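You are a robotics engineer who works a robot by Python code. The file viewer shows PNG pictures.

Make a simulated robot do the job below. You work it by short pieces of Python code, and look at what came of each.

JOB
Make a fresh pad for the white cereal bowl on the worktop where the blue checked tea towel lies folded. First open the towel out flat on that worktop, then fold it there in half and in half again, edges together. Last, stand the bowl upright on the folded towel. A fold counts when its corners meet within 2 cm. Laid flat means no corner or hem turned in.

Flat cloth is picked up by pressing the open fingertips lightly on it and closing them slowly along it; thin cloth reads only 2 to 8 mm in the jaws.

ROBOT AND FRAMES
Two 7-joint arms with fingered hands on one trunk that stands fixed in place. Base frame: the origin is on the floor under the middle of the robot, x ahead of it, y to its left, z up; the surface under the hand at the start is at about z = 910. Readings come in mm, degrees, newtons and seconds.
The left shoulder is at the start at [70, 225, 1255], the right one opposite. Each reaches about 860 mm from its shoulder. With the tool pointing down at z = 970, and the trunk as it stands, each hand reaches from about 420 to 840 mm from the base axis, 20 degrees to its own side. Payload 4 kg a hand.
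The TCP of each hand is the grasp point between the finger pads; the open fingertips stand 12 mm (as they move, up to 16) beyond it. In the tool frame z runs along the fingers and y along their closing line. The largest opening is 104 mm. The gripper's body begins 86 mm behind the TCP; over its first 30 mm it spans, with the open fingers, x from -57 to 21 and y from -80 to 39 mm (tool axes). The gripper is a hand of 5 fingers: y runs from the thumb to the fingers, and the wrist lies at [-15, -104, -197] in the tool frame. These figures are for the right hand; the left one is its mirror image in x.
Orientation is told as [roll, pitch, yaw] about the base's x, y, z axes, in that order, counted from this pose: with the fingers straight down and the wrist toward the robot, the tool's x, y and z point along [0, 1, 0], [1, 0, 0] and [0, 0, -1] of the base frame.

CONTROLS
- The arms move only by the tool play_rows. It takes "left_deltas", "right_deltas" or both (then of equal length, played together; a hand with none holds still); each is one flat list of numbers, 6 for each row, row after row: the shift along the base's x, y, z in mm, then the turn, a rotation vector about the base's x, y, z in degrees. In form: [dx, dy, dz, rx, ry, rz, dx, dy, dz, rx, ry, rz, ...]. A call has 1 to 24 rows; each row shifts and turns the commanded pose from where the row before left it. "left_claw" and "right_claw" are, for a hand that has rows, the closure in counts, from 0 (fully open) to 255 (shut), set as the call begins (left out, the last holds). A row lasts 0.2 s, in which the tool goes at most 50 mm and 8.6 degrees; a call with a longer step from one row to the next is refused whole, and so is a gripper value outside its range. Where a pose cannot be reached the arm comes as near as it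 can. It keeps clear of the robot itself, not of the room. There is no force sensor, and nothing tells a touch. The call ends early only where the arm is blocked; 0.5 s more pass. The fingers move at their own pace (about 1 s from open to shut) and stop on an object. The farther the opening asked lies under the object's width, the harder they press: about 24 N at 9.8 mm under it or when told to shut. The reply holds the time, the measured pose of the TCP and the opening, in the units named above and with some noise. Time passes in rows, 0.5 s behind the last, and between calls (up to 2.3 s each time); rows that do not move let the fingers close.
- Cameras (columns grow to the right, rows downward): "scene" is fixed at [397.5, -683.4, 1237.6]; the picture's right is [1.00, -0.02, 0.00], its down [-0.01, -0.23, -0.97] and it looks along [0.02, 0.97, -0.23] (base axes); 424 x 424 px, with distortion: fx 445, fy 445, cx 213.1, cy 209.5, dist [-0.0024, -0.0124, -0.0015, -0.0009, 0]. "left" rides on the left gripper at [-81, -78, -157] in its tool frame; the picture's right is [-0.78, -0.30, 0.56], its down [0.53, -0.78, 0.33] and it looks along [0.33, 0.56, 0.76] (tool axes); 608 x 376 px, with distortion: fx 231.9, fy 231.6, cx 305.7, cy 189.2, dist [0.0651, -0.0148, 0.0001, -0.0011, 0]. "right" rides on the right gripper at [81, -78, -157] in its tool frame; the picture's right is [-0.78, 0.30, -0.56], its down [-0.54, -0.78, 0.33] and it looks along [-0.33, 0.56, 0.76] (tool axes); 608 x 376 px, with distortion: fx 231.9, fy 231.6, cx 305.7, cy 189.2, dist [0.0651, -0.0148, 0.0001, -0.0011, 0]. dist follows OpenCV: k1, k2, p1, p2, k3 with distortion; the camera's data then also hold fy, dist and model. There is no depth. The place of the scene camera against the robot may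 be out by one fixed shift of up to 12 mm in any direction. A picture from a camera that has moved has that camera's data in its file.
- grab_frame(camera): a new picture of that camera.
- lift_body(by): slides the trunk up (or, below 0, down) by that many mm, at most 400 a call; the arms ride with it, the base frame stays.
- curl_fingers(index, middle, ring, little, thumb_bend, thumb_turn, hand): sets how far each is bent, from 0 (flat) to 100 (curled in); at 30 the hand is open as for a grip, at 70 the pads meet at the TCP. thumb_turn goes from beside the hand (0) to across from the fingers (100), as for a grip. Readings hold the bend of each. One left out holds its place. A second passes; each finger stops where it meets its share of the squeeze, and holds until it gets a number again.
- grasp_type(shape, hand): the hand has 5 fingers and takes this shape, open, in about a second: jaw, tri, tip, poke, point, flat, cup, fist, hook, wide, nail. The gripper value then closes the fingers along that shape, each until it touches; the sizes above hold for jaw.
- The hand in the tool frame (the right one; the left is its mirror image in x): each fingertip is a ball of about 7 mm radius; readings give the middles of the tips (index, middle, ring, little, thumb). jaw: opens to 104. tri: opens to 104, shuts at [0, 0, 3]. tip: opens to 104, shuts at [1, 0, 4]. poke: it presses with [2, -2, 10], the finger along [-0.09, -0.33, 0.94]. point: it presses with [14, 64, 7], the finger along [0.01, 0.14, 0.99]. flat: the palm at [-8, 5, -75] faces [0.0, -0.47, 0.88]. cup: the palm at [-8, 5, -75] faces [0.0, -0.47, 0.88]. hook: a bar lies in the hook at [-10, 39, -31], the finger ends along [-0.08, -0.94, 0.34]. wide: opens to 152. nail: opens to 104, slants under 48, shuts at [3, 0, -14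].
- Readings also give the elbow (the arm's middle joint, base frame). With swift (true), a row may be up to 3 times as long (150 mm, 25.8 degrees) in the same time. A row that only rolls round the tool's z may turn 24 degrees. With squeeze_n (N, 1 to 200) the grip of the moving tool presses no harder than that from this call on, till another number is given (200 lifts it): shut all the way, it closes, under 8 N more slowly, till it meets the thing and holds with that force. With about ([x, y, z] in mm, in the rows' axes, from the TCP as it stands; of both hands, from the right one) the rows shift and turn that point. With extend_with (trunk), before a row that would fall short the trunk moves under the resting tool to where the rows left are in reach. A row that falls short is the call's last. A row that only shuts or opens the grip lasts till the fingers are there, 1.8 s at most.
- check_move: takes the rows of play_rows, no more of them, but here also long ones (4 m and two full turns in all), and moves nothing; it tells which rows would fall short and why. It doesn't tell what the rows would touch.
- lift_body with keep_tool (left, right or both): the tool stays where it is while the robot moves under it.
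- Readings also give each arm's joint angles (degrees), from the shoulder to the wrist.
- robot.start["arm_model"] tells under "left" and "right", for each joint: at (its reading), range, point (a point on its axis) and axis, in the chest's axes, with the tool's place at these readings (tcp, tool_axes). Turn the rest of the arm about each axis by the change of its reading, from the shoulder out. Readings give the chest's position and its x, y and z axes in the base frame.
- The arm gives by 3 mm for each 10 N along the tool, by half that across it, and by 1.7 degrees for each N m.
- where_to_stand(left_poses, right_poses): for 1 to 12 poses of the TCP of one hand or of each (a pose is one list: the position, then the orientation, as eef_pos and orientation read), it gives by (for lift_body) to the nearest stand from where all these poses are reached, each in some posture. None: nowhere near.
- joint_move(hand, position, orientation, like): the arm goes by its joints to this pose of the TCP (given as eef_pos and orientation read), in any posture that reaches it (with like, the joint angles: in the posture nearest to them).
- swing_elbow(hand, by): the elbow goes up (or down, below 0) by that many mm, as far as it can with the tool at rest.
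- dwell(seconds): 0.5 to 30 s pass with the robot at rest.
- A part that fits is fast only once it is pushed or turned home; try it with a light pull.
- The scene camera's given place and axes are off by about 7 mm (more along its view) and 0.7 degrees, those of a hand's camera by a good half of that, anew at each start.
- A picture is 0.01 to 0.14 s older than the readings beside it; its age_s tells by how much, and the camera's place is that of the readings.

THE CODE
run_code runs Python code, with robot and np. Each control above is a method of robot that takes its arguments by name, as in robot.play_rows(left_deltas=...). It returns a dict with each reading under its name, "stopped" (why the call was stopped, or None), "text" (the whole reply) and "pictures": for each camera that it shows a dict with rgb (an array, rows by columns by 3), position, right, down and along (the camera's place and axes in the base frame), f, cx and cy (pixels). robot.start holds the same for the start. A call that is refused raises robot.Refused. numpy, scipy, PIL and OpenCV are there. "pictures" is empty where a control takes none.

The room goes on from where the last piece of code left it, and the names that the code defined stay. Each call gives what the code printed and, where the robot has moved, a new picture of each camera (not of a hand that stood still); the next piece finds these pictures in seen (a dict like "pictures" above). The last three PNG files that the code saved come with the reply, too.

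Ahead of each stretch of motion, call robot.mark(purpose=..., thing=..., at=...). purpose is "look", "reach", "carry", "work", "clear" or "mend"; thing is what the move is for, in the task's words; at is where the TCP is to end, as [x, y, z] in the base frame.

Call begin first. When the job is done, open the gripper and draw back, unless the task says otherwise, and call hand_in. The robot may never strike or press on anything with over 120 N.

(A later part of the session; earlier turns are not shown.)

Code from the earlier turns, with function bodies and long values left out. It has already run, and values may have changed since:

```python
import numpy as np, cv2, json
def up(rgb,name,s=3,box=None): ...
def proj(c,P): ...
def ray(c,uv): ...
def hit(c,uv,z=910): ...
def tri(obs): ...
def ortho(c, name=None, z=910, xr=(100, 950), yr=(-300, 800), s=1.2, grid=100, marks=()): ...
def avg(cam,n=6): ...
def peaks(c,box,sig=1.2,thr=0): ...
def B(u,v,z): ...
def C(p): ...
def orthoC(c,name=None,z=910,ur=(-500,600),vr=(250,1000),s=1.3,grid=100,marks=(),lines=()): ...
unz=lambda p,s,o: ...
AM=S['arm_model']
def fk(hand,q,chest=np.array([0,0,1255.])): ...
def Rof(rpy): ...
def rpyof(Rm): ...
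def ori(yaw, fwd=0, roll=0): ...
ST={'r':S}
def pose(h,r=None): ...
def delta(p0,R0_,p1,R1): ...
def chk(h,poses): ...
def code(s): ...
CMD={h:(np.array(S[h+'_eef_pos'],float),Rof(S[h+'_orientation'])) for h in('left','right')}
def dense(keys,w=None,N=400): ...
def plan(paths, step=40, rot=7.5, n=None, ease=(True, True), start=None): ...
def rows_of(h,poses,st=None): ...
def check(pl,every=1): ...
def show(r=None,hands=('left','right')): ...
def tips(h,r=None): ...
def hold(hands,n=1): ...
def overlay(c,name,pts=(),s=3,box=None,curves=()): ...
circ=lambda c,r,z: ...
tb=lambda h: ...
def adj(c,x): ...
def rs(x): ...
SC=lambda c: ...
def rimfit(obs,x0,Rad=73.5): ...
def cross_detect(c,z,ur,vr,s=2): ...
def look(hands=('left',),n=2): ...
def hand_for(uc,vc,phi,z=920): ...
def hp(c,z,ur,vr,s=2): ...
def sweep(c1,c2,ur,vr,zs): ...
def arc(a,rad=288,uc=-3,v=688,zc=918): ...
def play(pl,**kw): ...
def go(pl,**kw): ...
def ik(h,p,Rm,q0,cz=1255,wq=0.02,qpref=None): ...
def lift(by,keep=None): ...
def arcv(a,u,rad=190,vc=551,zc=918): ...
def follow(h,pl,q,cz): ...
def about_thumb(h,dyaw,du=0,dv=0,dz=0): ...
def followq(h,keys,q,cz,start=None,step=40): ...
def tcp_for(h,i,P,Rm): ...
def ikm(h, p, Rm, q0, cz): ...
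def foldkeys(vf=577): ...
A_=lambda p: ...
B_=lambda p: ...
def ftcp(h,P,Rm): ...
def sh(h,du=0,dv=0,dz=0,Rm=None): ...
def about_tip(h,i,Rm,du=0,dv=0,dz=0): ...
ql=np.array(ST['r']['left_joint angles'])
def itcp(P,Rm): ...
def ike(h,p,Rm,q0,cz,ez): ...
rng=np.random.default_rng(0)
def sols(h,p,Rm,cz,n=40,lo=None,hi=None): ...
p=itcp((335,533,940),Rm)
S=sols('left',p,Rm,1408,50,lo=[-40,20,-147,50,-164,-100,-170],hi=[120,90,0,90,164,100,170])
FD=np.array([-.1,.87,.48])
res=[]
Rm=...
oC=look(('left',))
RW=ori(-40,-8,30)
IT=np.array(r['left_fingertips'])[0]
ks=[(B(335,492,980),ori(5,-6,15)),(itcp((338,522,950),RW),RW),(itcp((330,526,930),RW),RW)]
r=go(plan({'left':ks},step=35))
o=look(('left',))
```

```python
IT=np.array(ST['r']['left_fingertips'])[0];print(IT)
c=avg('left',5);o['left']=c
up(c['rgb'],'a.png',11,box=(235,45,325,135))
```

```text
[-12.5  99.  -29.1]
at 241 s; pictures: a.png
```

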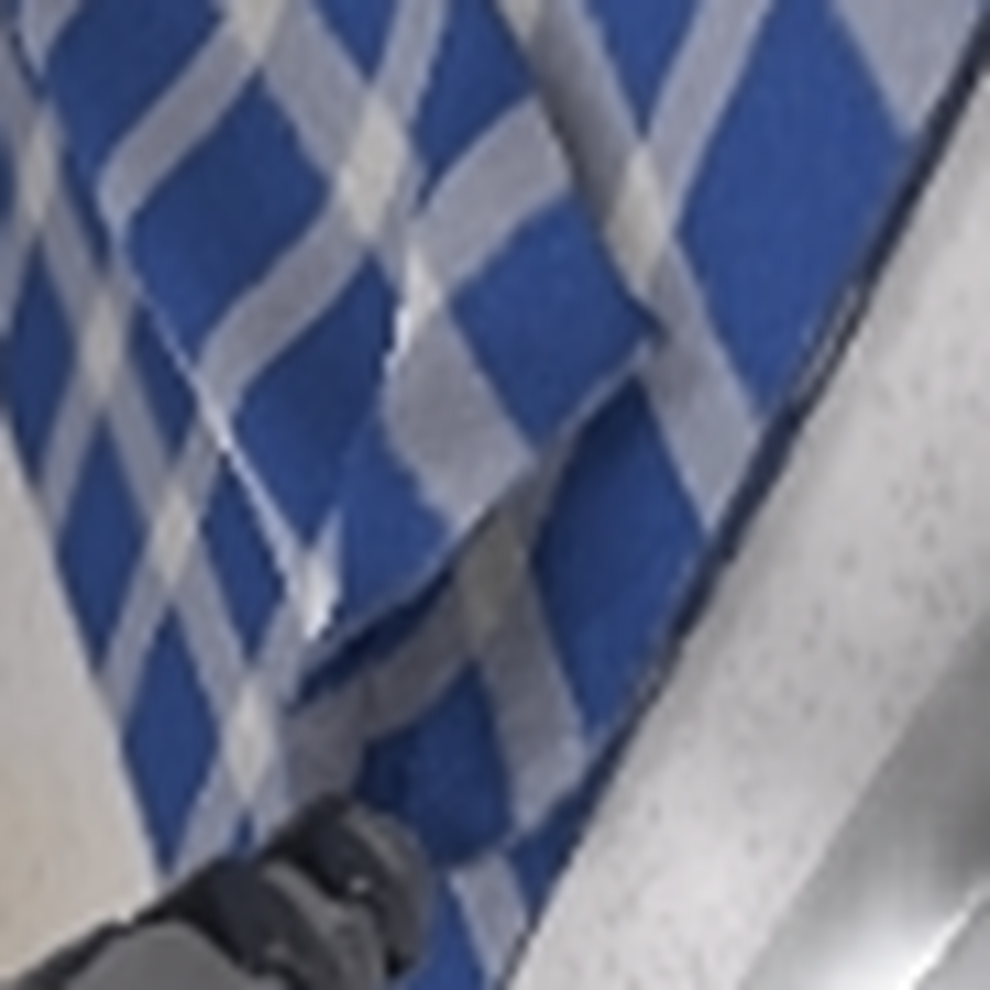

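```python
A_=lambda p:unz(p,6,(260,140));B_=lambda p:unz(p,11,(235,45))
for nm,a,b in [('tip',(366,508),(660,335)),('s1 near',(308,440),(535,462)),('s1 far',(273,392),(455,532)),('peak',(160,300),(285,710)),('x1',(412,318),(420,285)),('x2',(562,190),(370,165)),('x12',(285,237),(315,590)),('top s4 edge',(298,550),(735,475)),('top s3 edge',(228,385),(555,790)),('top x',(432,470),(635,210))]:
    p,e=tri([(oC['left'],A_(a)),(o['left'],B_(b))]);print(nm,np.round(C(p),1),np.round(e,1))
```

```text
tip [284.1 483.7 920.4] [1.3 1.3]
s1 near [285.3 496.5 927.1] [1.2 1.2]
s1 far [285.3 504.9 931.6] [1.5 1.5]
peak [290.4 523.2 944.1] [3. 3.]
x1 [258.8 501.3 928.5] [2.2 2.2]
x2 [229.4 508.6 921.3] [1.5 1.5]
x12 [270.  525.9 933.7] [2.1 2.1]
top s4 edge [299.1 484.8 918.7] [1.7 1.7]
top s3 edge [298.6 519.4 919.7] [1.1 1.1]
top x [271.1 482.3 919.2] [1.9 1.9]
at 241 s; pictures: none, as the robot has not moved
```

```python
robot.mark(purpose='mend',thing='tea towel (turn the hem forward)',at=[float(x) for x in itcp((255,590,924),RW)])
ks=[(itcp(P,RW),RW) for P in [(308,514,927),(292,516,923),(270,517,923),(260,514,934),(256,516,952)]]
r=go(plan({'left':ks},step=14));print(np.round(tips('left'),1)[0])
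o=look(('left',))
up(o['left']['rgb'],'a.png',5,box=(190,20,370,190));up(o['scene']['rgb'],'b.png',6,box=(50,160,230,280))
```

```text
[258.5 515.5 951.4]
at 244 s; pictures: scene, left, a.png, b.png
```

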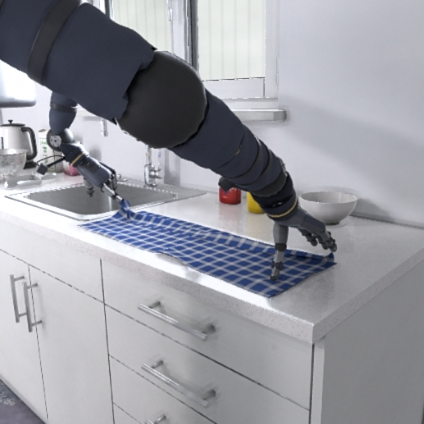

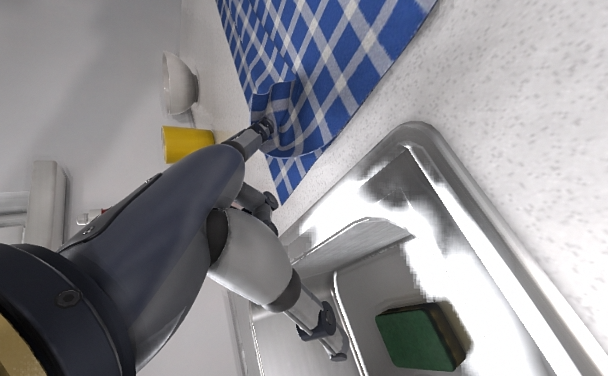

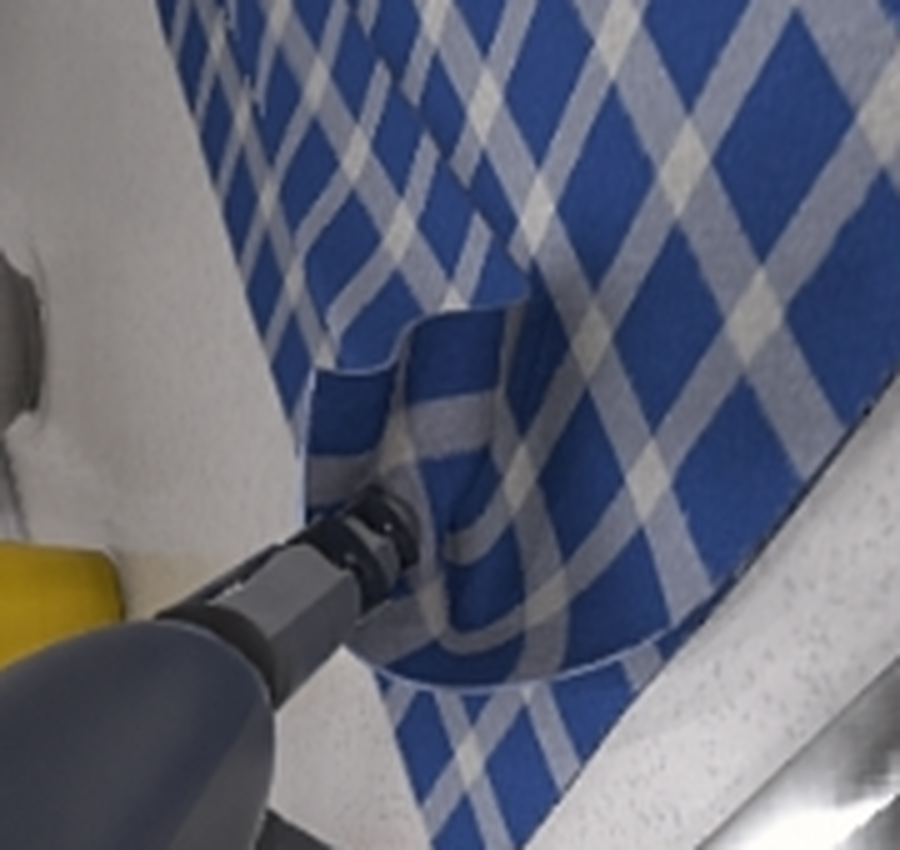

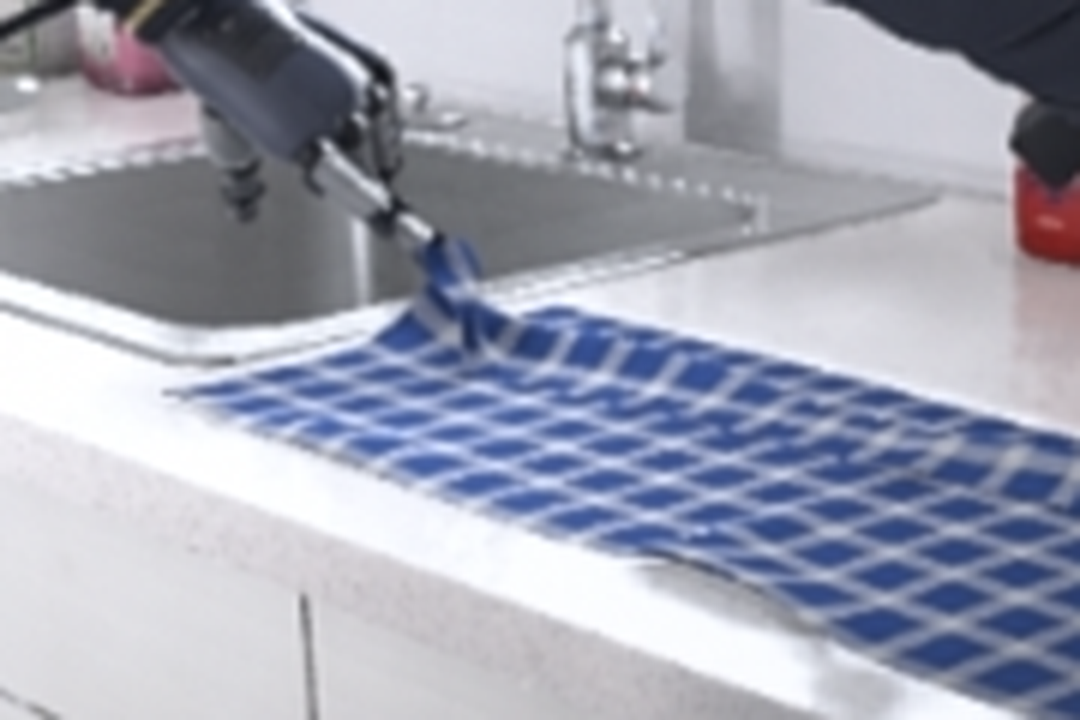

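```python
ks=[(itcp(P,RW),RW) for P in [(250,535,960),(244,560,956),(240,582,943)]]
r=go(plan({'left':ks},step=14));print(np.round(tips('left'),1)[0])
o=look(('left',))
up(o['left']['rgb'],'a.png',5,box=(190,20,400,200));up(o['scene']['rgb'],'b.png',6,box=(50,160,230,280))
```

```text
[240.4 582.8 943.1]
at 249 s; pictures: scene, left, a.png, b.png
```

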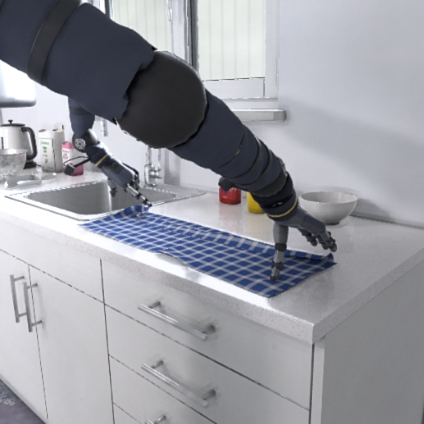

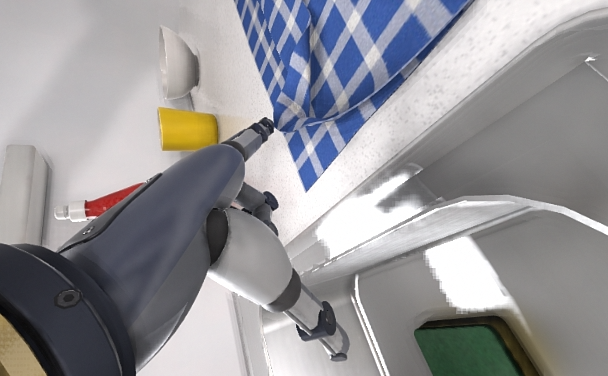

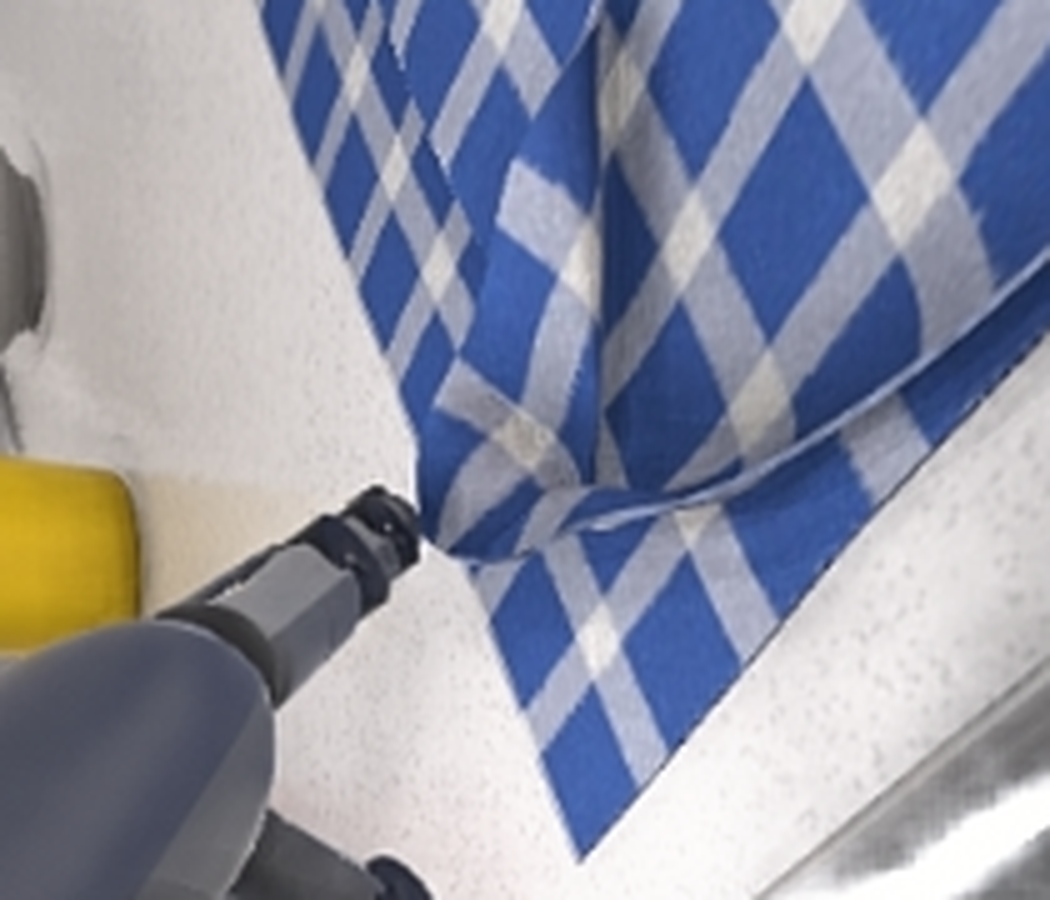

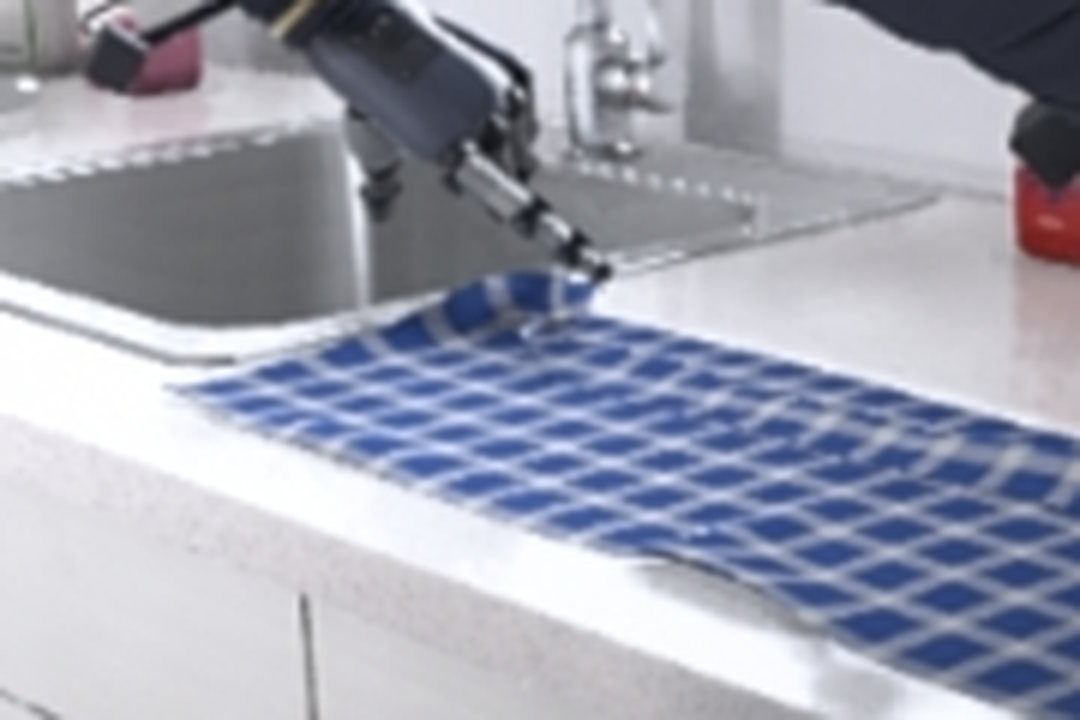

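```python
ks=[(itcp(P,RW),RW) for P in [(258,588,937),(282,594,927)]]
r=go(plan({'left':ks},step=14));print(np.round(tips('left'),1)[0])
o=look(('left',))
up(o['left']['rgb'],'a.png',5,box=(190,0,400,200));up(o['scene']['rgb'],'b.png',6,box=(50,160,230,280))
```

```text
[283.6 594.6 924.5]
at 254 s; pictures: scene, left, a.png, b.png
```

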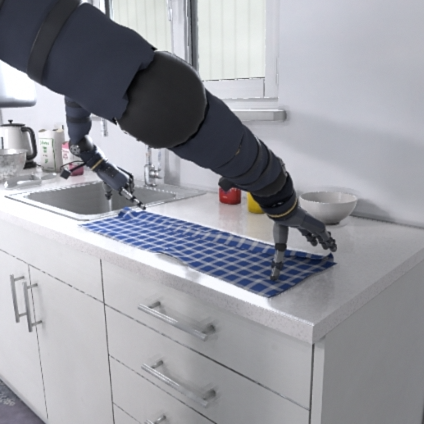

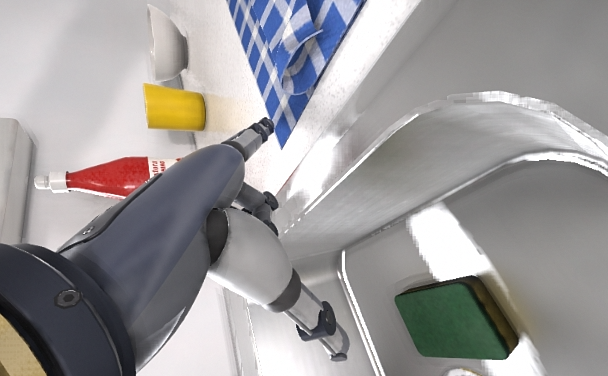

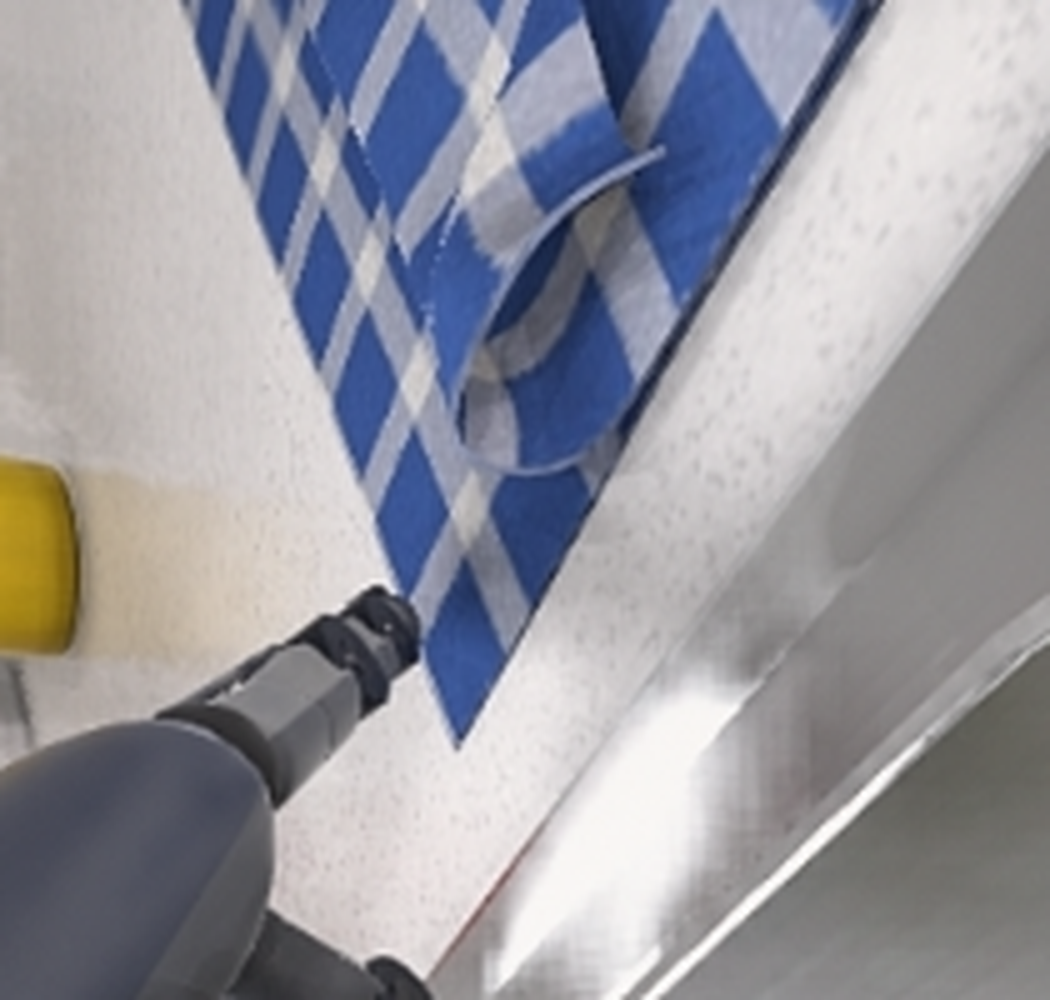

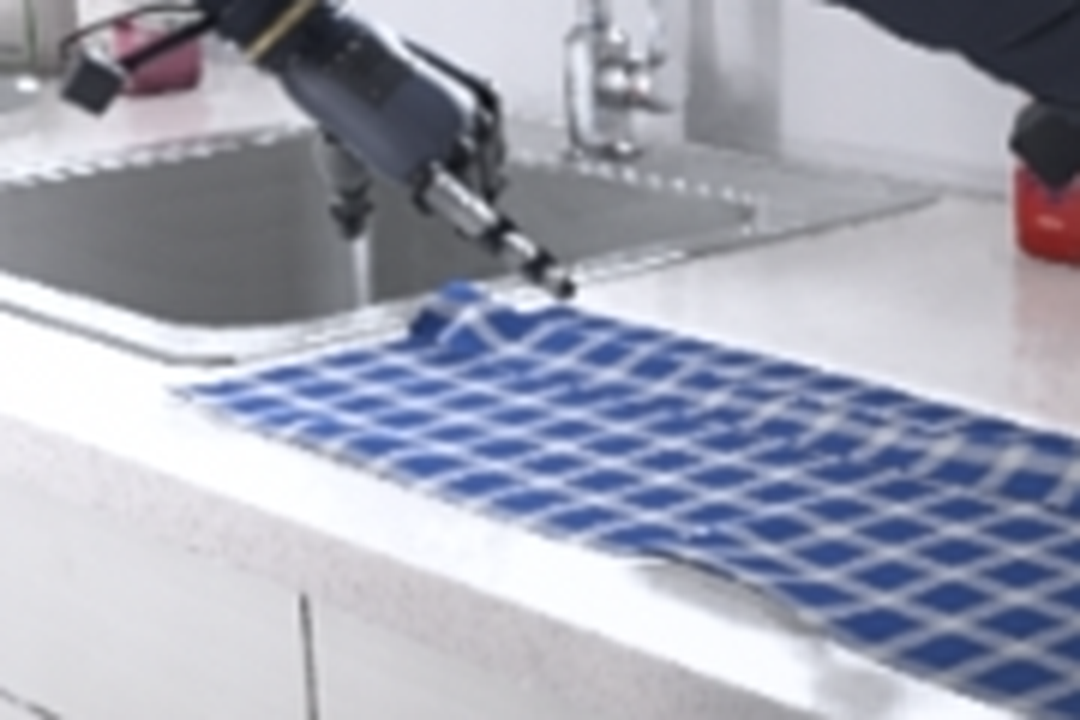

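```python
ql=np.array(ST['r']['left_joint angles']);print(ql)
IV=np.array([-6,58,3.])
def vt(P,Rm): return (B(*P)-Rm@IV,Rm)
S0=vt((-225,520,975),ori(-35,-8,25))
qS,e,m=ikm('left',*S0,[50,62,-90,88,60,-30,0],1408);print(np.round(qS),round(e,1),round(m),np.round(C(S0[0])))
sweep=[vt((-235,530,922),ori(-35,-8,25)),vt((-225,580,922),ori(-35,-8,25)),vt((-50,585,922),ori(0,-8,25)),vt((120,590,922),ori(30,-8,25)),vt((315,595,922),ori(45,-8,22))]
Q,e,m=followq('left',sweep,qS,1408,start={'left':S0},step=70);print(e,m);print(np.round(Q).astype(int))
for nm,ks in {'A':[(B(360,580,985),ori(-20,-8,28)),(B(200,560,1000),ori(10,-8,25)),(B(0,540,1000),ori(-10,-8,25)),S0],
              'B':[(B(350,600,980),ori(-10,-8,28)),(B(200,640,980),ori(20,-5,25)),(B(0,600,980),ori(0,-8,25)),S0]}.items():
    pl=plan({'left':ks+sweep},step=60,rot=12);print(nm,check(pl)[:330])
```

```text
[ -10.2   90.6  -86.    70.8 -106.2  -49.4  157.1]
[ 47.  55. -82. 115.  18. -64.  35.] 0.0 29 [-169.  511.  988.]
0.003773232540303321 25.742957533276027
[[ 45  50 -83 103  15 -56  35]
 [ 46  53 -82  99  18 -51  33]
 [ 43  56 -81 101  16 -56  40]
 [ 40  59 -80 106  13 -61  48]
 [ 37  62 -80 110  11 -66  56]
 [ 33  66 -79 114   9 -70  64]
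 [ 31  69 -79 116   9 -73  71]
 [ 29  72 -79 117  10 -74  77]
 [ 27  75 -79 118  12 -75  84]
 [ 25  79 -79 118  13 -75  90]
 [ 22  85 -81 118  14 -69  98]
 [ 18  92 -85 116  12 -59 107]
 [ 16  97 -90 110   9 -49 116]]
A every row is in reach
left fingertips at the last pose, as now bent (base frame): [[241.0, 665.0, 943.0], [167.0, 596.0, 992.0], [157.0, 603.0, 1002.0], [151.0, 610.0, 1010.0], [109.0, 550.0, 948.0]]
B every row is in reach
left fingertips at the last pose, as now bent (base frame): [[241.0, 665.0, 942.0], [167.0, 596.0, 992.0], [157.0, 603.0, 1002.0], [151.0, 610.0, 1010.0], [109.0, 550.0, 949.0]]
at 256 s; pictures: scene
```

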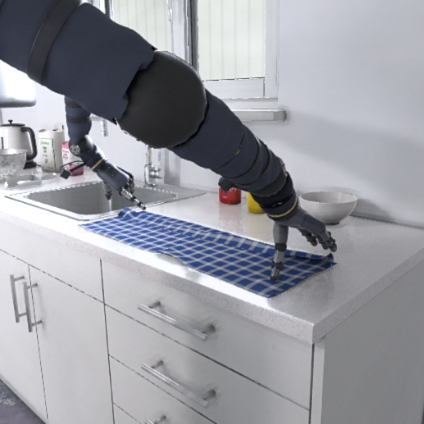

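```python
RS=ori(-30,-8,20)
S0=vt((-160,525,985),RS)
robot.mark(purpose='mend',thing='tea towel (to the open end of the turned-back hem)',at=[float(x) for x in S0[0]])
ks=[(B(365,592,975),ori(-25,-8,28)),(B(200,600,1000),ori(5,-8,24)),(B(20,560,1000),ori(-10,-8,22)),S0]
r=go(plan({'left':ks},step=45))
r=robot.curl_fingers(index=30,hand='left');ST['r']=r
show();print(np.round(tips('left'),1))
o=look(('left','right'))
up(o['left']['rgb'],'a.png',2);up(o['right']['rgb'],'b.png',2);up(o['scene']['rgb'],'c.png',3,box=(30,100,390,330))
```

```text
t 261.4 stopped None chest [-1.3, 0.6, 1405.8]
left uvz [-103.4  514.8  997. ] rpy [20.2, 7.3, -27.0] err(uvz) [ 1.   2.8 -0.4] open 140.3 bend [15.0, 100.0, 100.0, 100.0, 13.0, 97.0] 
   q [9.0, 55.8, -36.6, 122.0, 20.9, -66.9, 17.3] elbow uvz [ 263.  429. 1215.]
right uvz [-311.2  487.7  921.2] rpy [-0.9, -1.7, 43.8] err(uvz) [-0.2 -1.1  2.3] open 138.2 bend [4.0, 4.0, 4.0, 16.0, 32.0, 100.0] 
   q [58.8, 0.7, -96.0, 58.3, -137.9, 34.7, -145.2] elbow uvz [-396.  103. 1234.]
[[-184.1  530.7  993.7]
 [-107.   503.7 1054.7]
 [-102.1  515.4 1064.6]
 [ -99.5  525.  1073.4]
 [ -35.2  491.8 1012. ]]
at 262 s; pictures: scene, left, a.png, b.png, c.png
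```

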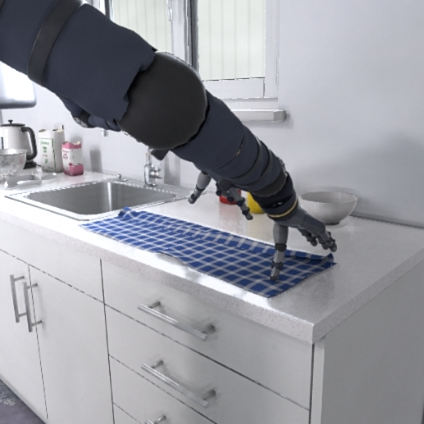

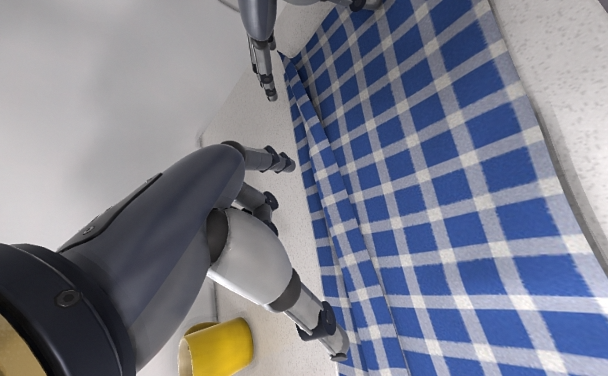

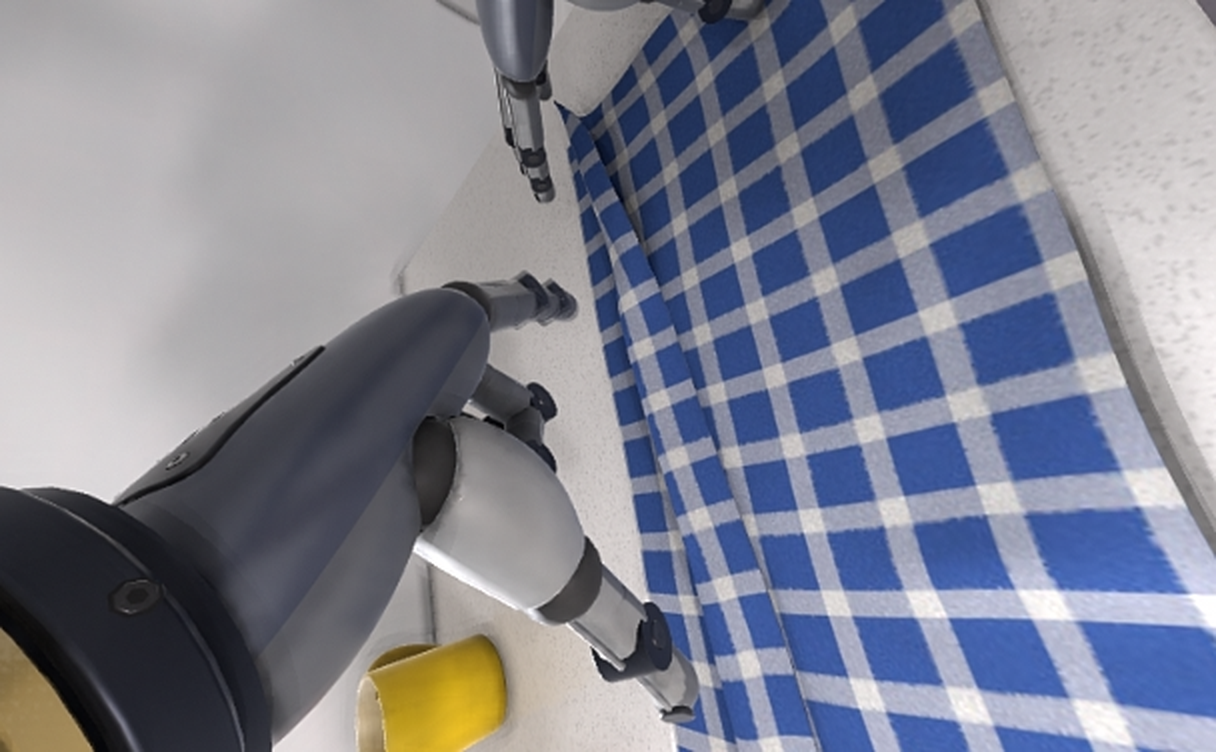

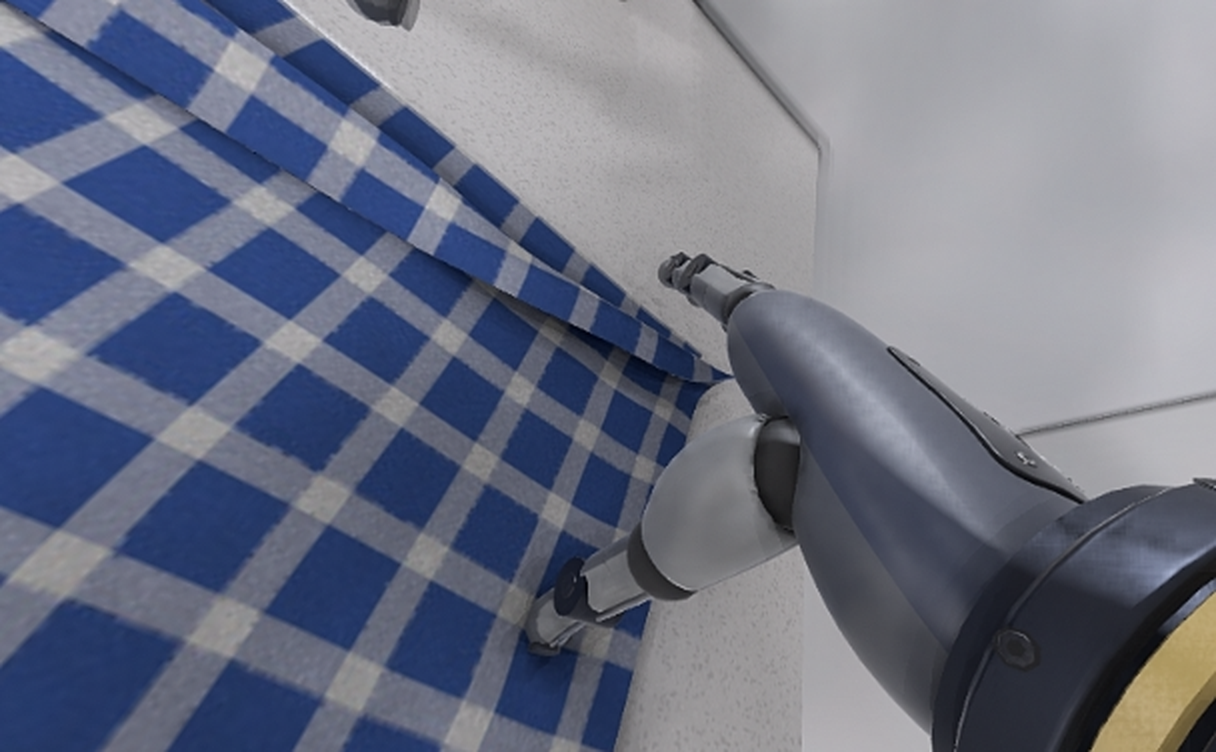

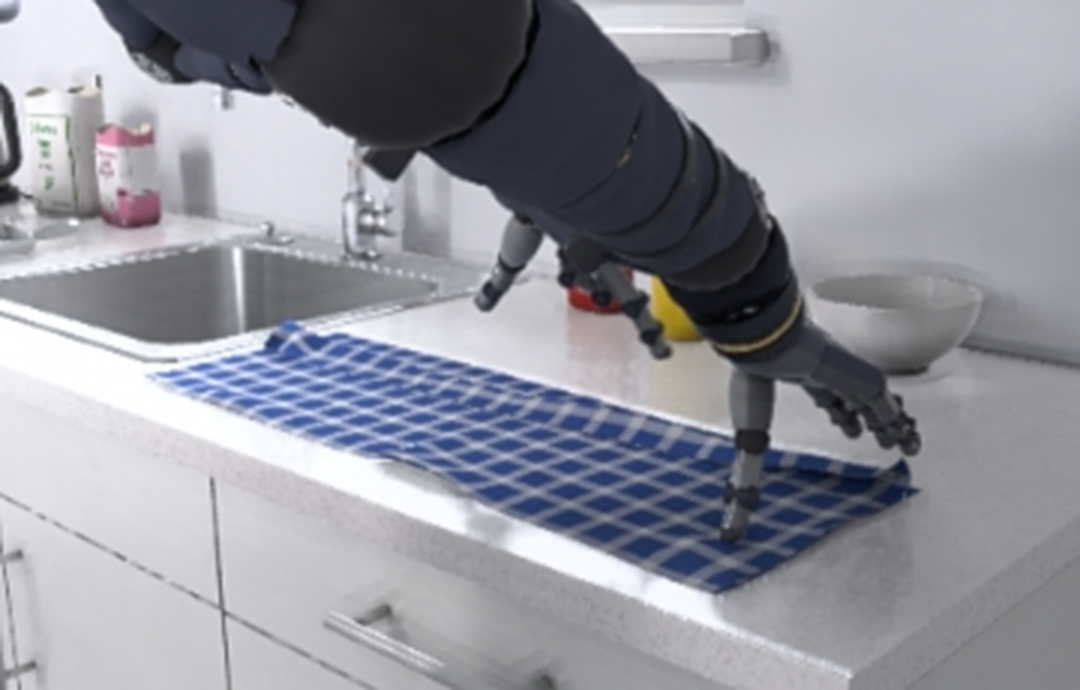

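```python
o=look(('left','right'),n=4)
up(o['left']['rgb'],'a.png',7,box=(255,30,375,170));up(o['right']['rgb'],'b.png',6,box=(190,80,380,220))
print(np.round(C(np.array(o['left']['position']))),np.round(C(np.array(o['right']['position']))))
```

```text
[ -85.  370. 1126.] [-225.  408. 1074.]
at 266 s; pictures: a.png, b.png
```

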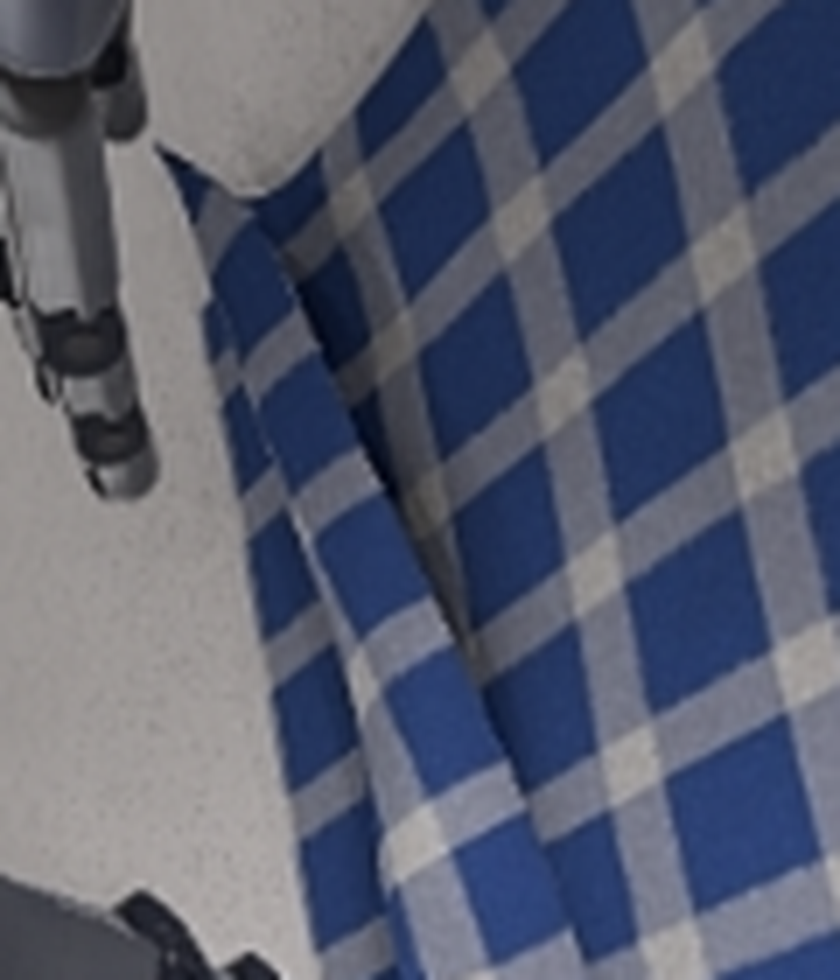

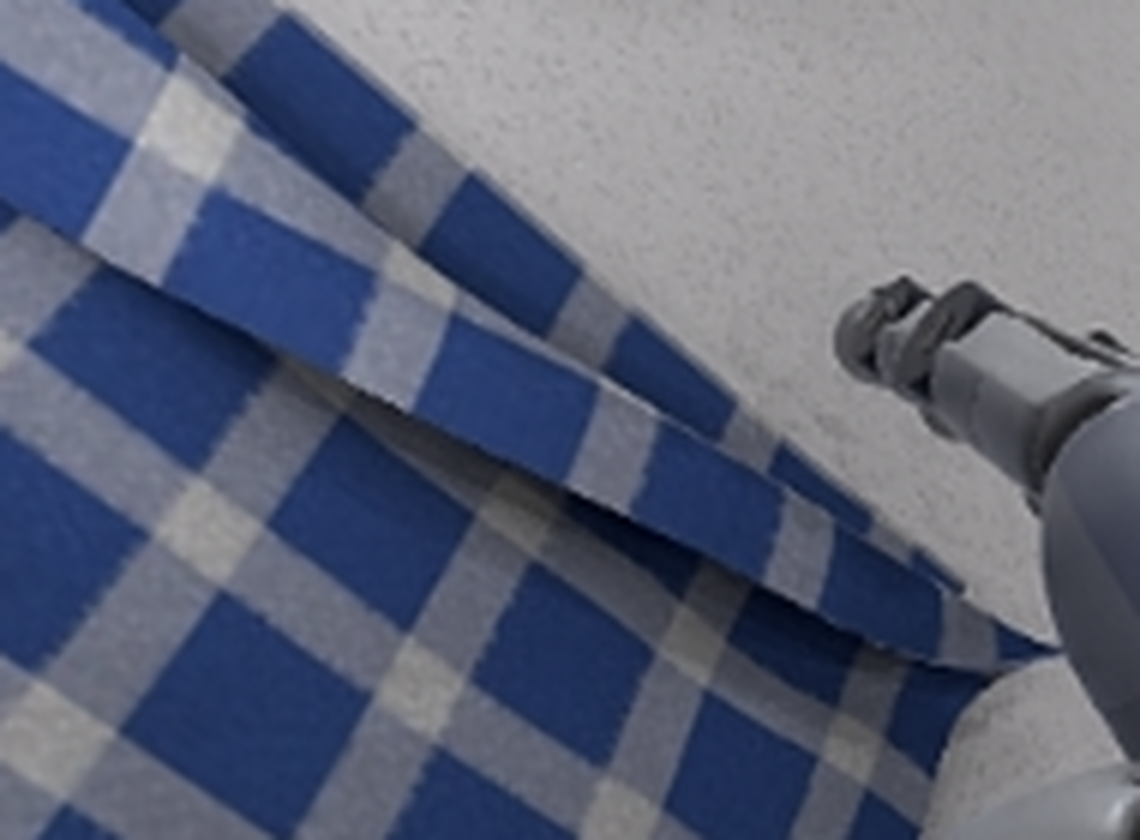

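```python
A_=lambda p:unz(p,7,(255,30));B_=lambda p:unz(p,6,(190,80))
for nm,a,b in [('tip',(157,145),(1060,650)),('e1',(240,205),(972,668)),('e2',(312,327),(792,598)),('e3',(373,472),(597,500)),('e4',(443,620),(375,395)),('e5',(517,785),(120,265)),
               ('top2',(252,385),(808,505)),('top3',(303,515),(627,400)),('top4',(368,680),(422,280)),('top5',(415,848),(195,120)),
               ('layer1',(350,200),(850,745)),('layer2',(390,340),(700,640)),('layer3',(428,505),(515,512)),('layer s3 3',(562,392),(425,688)),('layer s3 4',(597,570),(212,525)),('D',(205,308),(963,585))]:
    p,e=tri([(o['left'],A_(a)),(o['right'],B_(b))]);print(nm,np.round(C(p),1),np.round(e,1))
```

```text
tip [-337.   538.2  957.7] [2. 2.]
e1 [-336.6  541.6  938.5] [0.5 0.5]
e2 [-303.9  534.1  935.5] [0.5 0.5]
e3 [-272.   531.3  931.8] [0.7 0.7]
e4 [-240.1  527.4  927.9] [0.8 0.8]
e5 [-207.5  525.2  922.9] [0.6 0.6]
top2 [-299.3  546.8  940.6] [0.9 0.9]
top3 [-267.5  541.7  940.7] [0.9 0.9]
top4 [-237.4  544.4  932.1] [0.4 0.4]
top5 [-204.8  545.3  929.7] [0.3 0.3]
layer1 [-322.9  521.3  931.4] [0.8 0.8]
layer2 [-295.5  523.7  928.1] [0.3 0.3]
layer3 [-264.1  526.7  925. ] [0.6 0.6]
layer s3 3 [-263.4  495.5  924.1] [0.1 0.1]
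layer s3 4 [-232.2  499.4  923.2] [0.3 0.3]
D [-341.2  568.6  926.5] [0.7 0.7]
at 266 s; pictures: none, as the robot has not moved
```

```python
for nm,b,z in [('e1',(972,668),924),('e2',(792,598),922),('e3',(597,500),921),('e4',(375,395),919),('top2',(808,505),928),('side@s2',(945,770),914),('side rise',(985,680),920),('layer s2',(850,745),914),('D',(963,585),911)]:
    print(nm,np.round(C(hit(o['right'],B_(b),z)),1))
r=ST['r']=robot.dwell(seconds=0.5);IV=np.array(r['left_fingertips'])[0];print(IV,r['left_bend'])
RS=ori(-42,-8,12)
RRw=ori(45,-8,-3)
robot.mark(purpose='mend',thing='tea towel (pin it, wedge the right corner open)',at=[float(x) for x in vt((-200,500,918),RS)[0]])
KL=[vt((-192,505,945),RS),vt((-200,500,917.5),RS)]
KR=[sh('right',-3,-3,18),(B(-350,432,957),RRw)]
r=go(plan({'left':KL,'right':KR},step=22))
r=robot.curl_fingers(index=2,middle=100,ring=100,little=100,thumb_bend=12,hand='right');ST['r']=r
r=ST['r']=robot.dwell(seconds=1.0)
show();print(np.round(tips('left'),1));print(np.round(tips('right'),1));print(r['right_fingertips'])
o=look(('left','right'))
up(o['left']['rgb'],'a.png',2);up(o['right']['rgb'],'b.png',2);up(o['scene']['rgb'],'c.png',6,box=(200,190,370,310))
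```

```text
e1 [-348.1  555.2  924. ]
e2 [-311.4  545.8  922. ]
e3 [-275.4  539.7  921. ]
e4 [-241.   533.7  919. ]
top2 [-305.9  558.6  928. ]
side@s2 [-354.8  541.4  914. ]
side rise [-354.8  558.6  920. ]
layer s2 [-334.4  534.1  914. ]
D [-352.8  584.3  911. ]
[-5.6 55.1  3.8] [32.0, 100.0, 100.0, 100.0, 13.0, 97.0]
t 272.8 stopped None chest [0.2, 0.3, 1408.3]
left uvz [-145.7  500.7  931.3] rpy [12.1, 7.7, -40.4] err(uvz) [0.1 0.4 1.5] open 115.3 bend [32.0, 100.0, 100.0, 100.0, 13.0, 97.0] 
   q [14.0, 49.5, -42.9, 106.5, 33.4, -53.0, -0.2] elbow uvz [ 233.  429. 1194.]
right uvz [-349.8  432.8  957.3] rpy [-3.0, 7.7, 44.6] err(uvz) [0.2 0.8 0.3] open 154.2 bend [2.0, 72.0, 72.0, 78.0, 6.0, 97.0] 
   q [64.8, 9.8, -96.0, 71.5, -128.3, 47.6, -150.8] elbow uvz [-446.   74. 1266.]
[[-200.5  499.8  918.6]
 [-146.5  497.3  990. ]
 [-144.2  511.   998.1]
 [-143.7  522.  1005.4]
 [ -74.   494.9  946.9]]
[[-338.1  529.4  966. ]
 [-360.1  437.5  957.8]
 [-376.1  436.4  963.5]
 [-382.8  425.8  978.7]
 [-350.6  361.1  972.3]]
[[11.2, 94.5, -22.2], [-10.3, 4.6, -0.6], [-26.6, 2.9, -5.3], [-34.1, -9.6, -18.5], [-1.6, -73.1, -5.2]]
at 273 s; pictures: scene, right, left, a.png, b.png, c.png
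```

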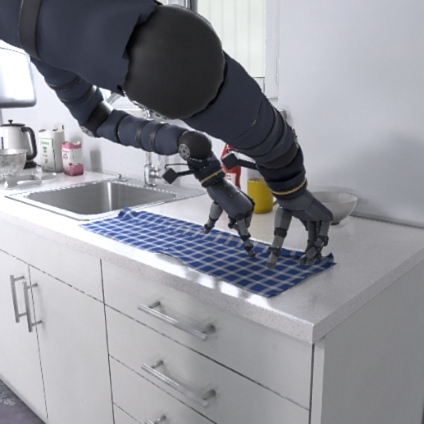

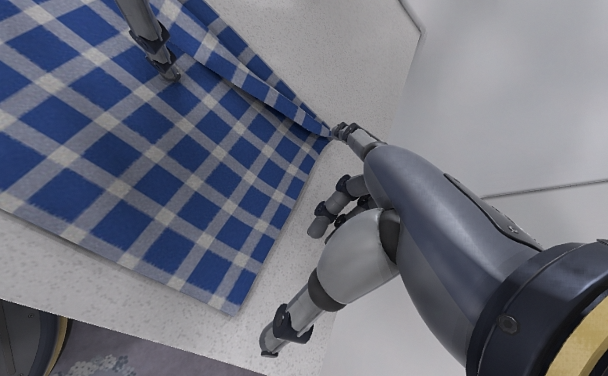

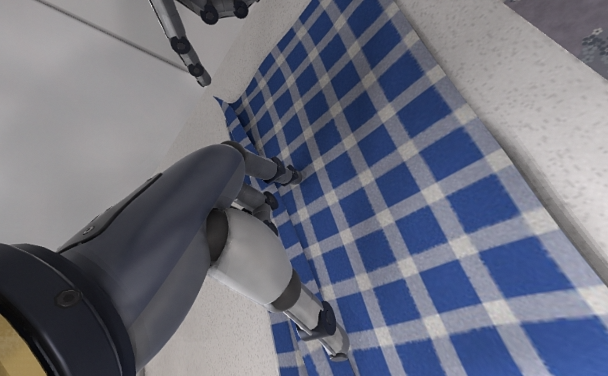

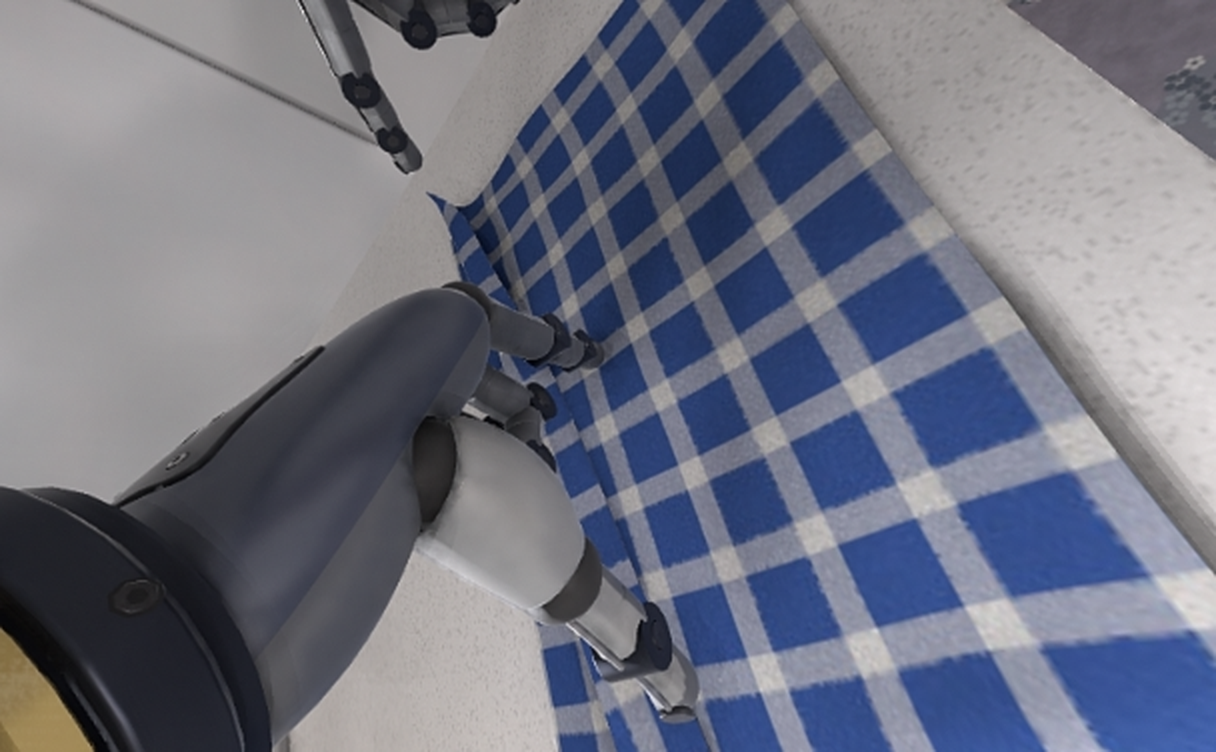

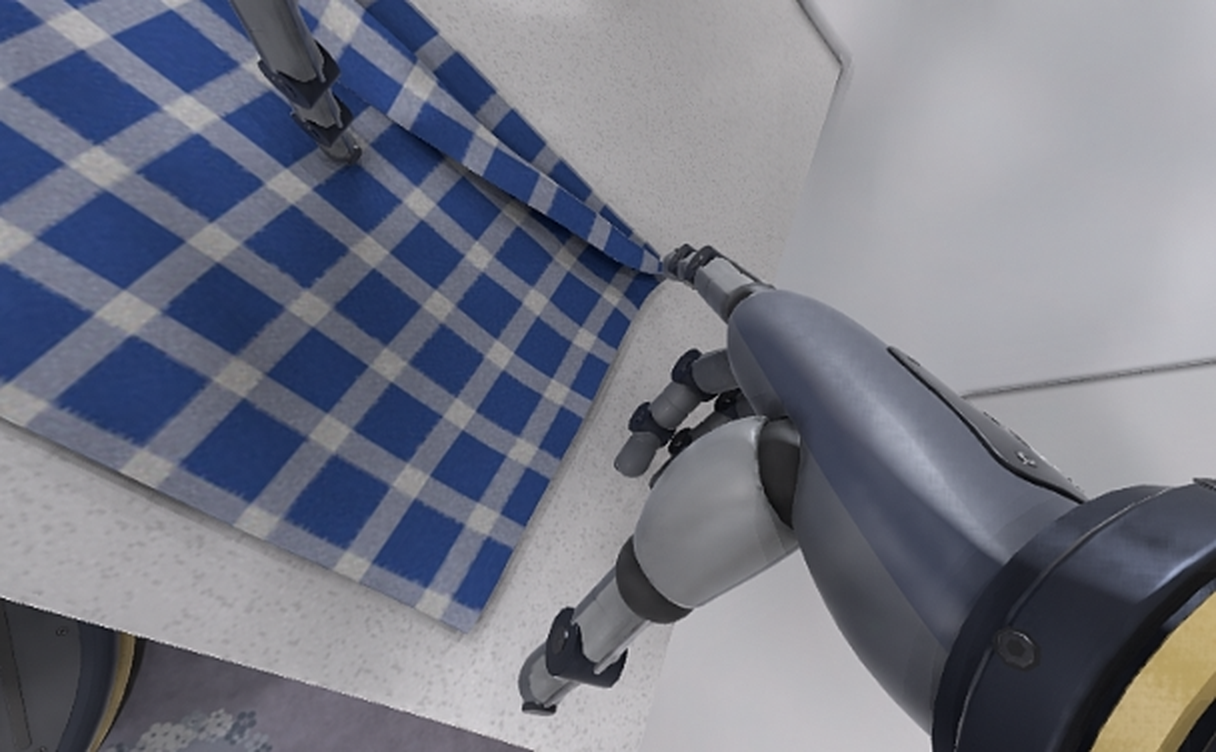

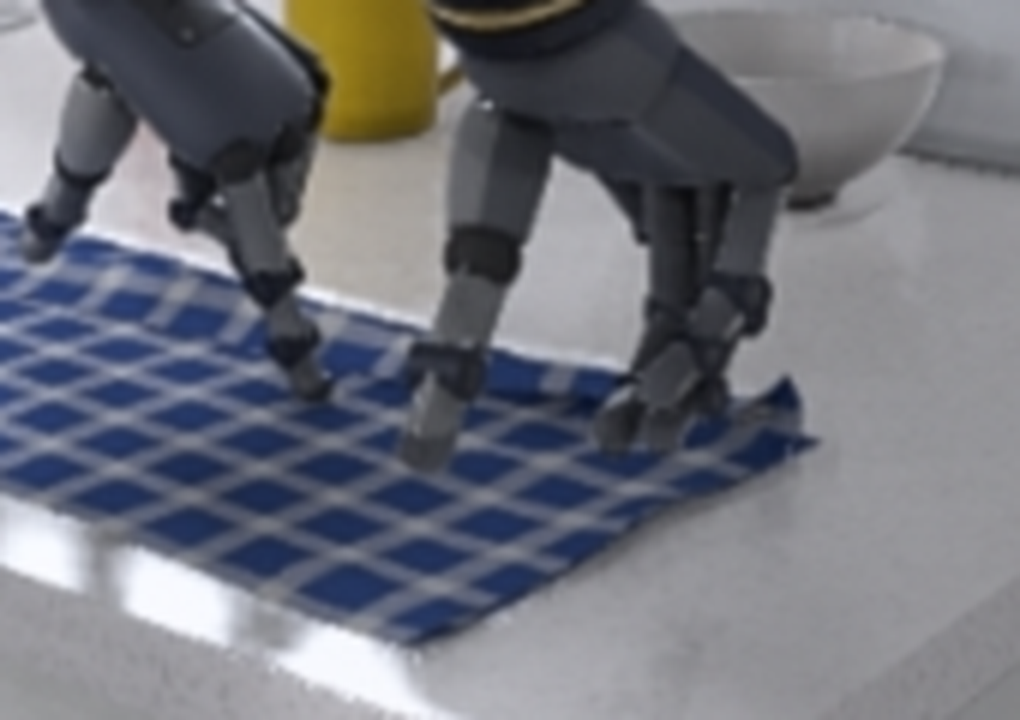

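```python
r=play({'left':[sh('left',dz=-1.5)]})
print(r['right_bend'],r['right_fingertips'],np.round(tips('left')[0],1),np.round(C(pose('left')[0]-CMD['left'][0]),1))
IR=np.array(r['right_fingertips'])[0]
def rt(P,Rm): return (B(*P)-Rm@IR,Rm)
print('heights',np.round(((np.array(r['right_fingertips'])-IR)@RRw.T)[:,2]))
```

```text
[2.0, 83.0, 81.0, 83.0, 12.0, 97.0] [[11.2, 94.5, -22.2], [-9.4, -18.0, -21.2], [-24.2, -15.8, -20.1], [-32.2, -18.0, -28.6], [-1.6, -73.1, -5.2]] [-200.6  499.7  918.3] [0.1 0.2 2.6]
heights [ 0. 16. 15. 24.  7.]
at 273 s; pictures: scene
```

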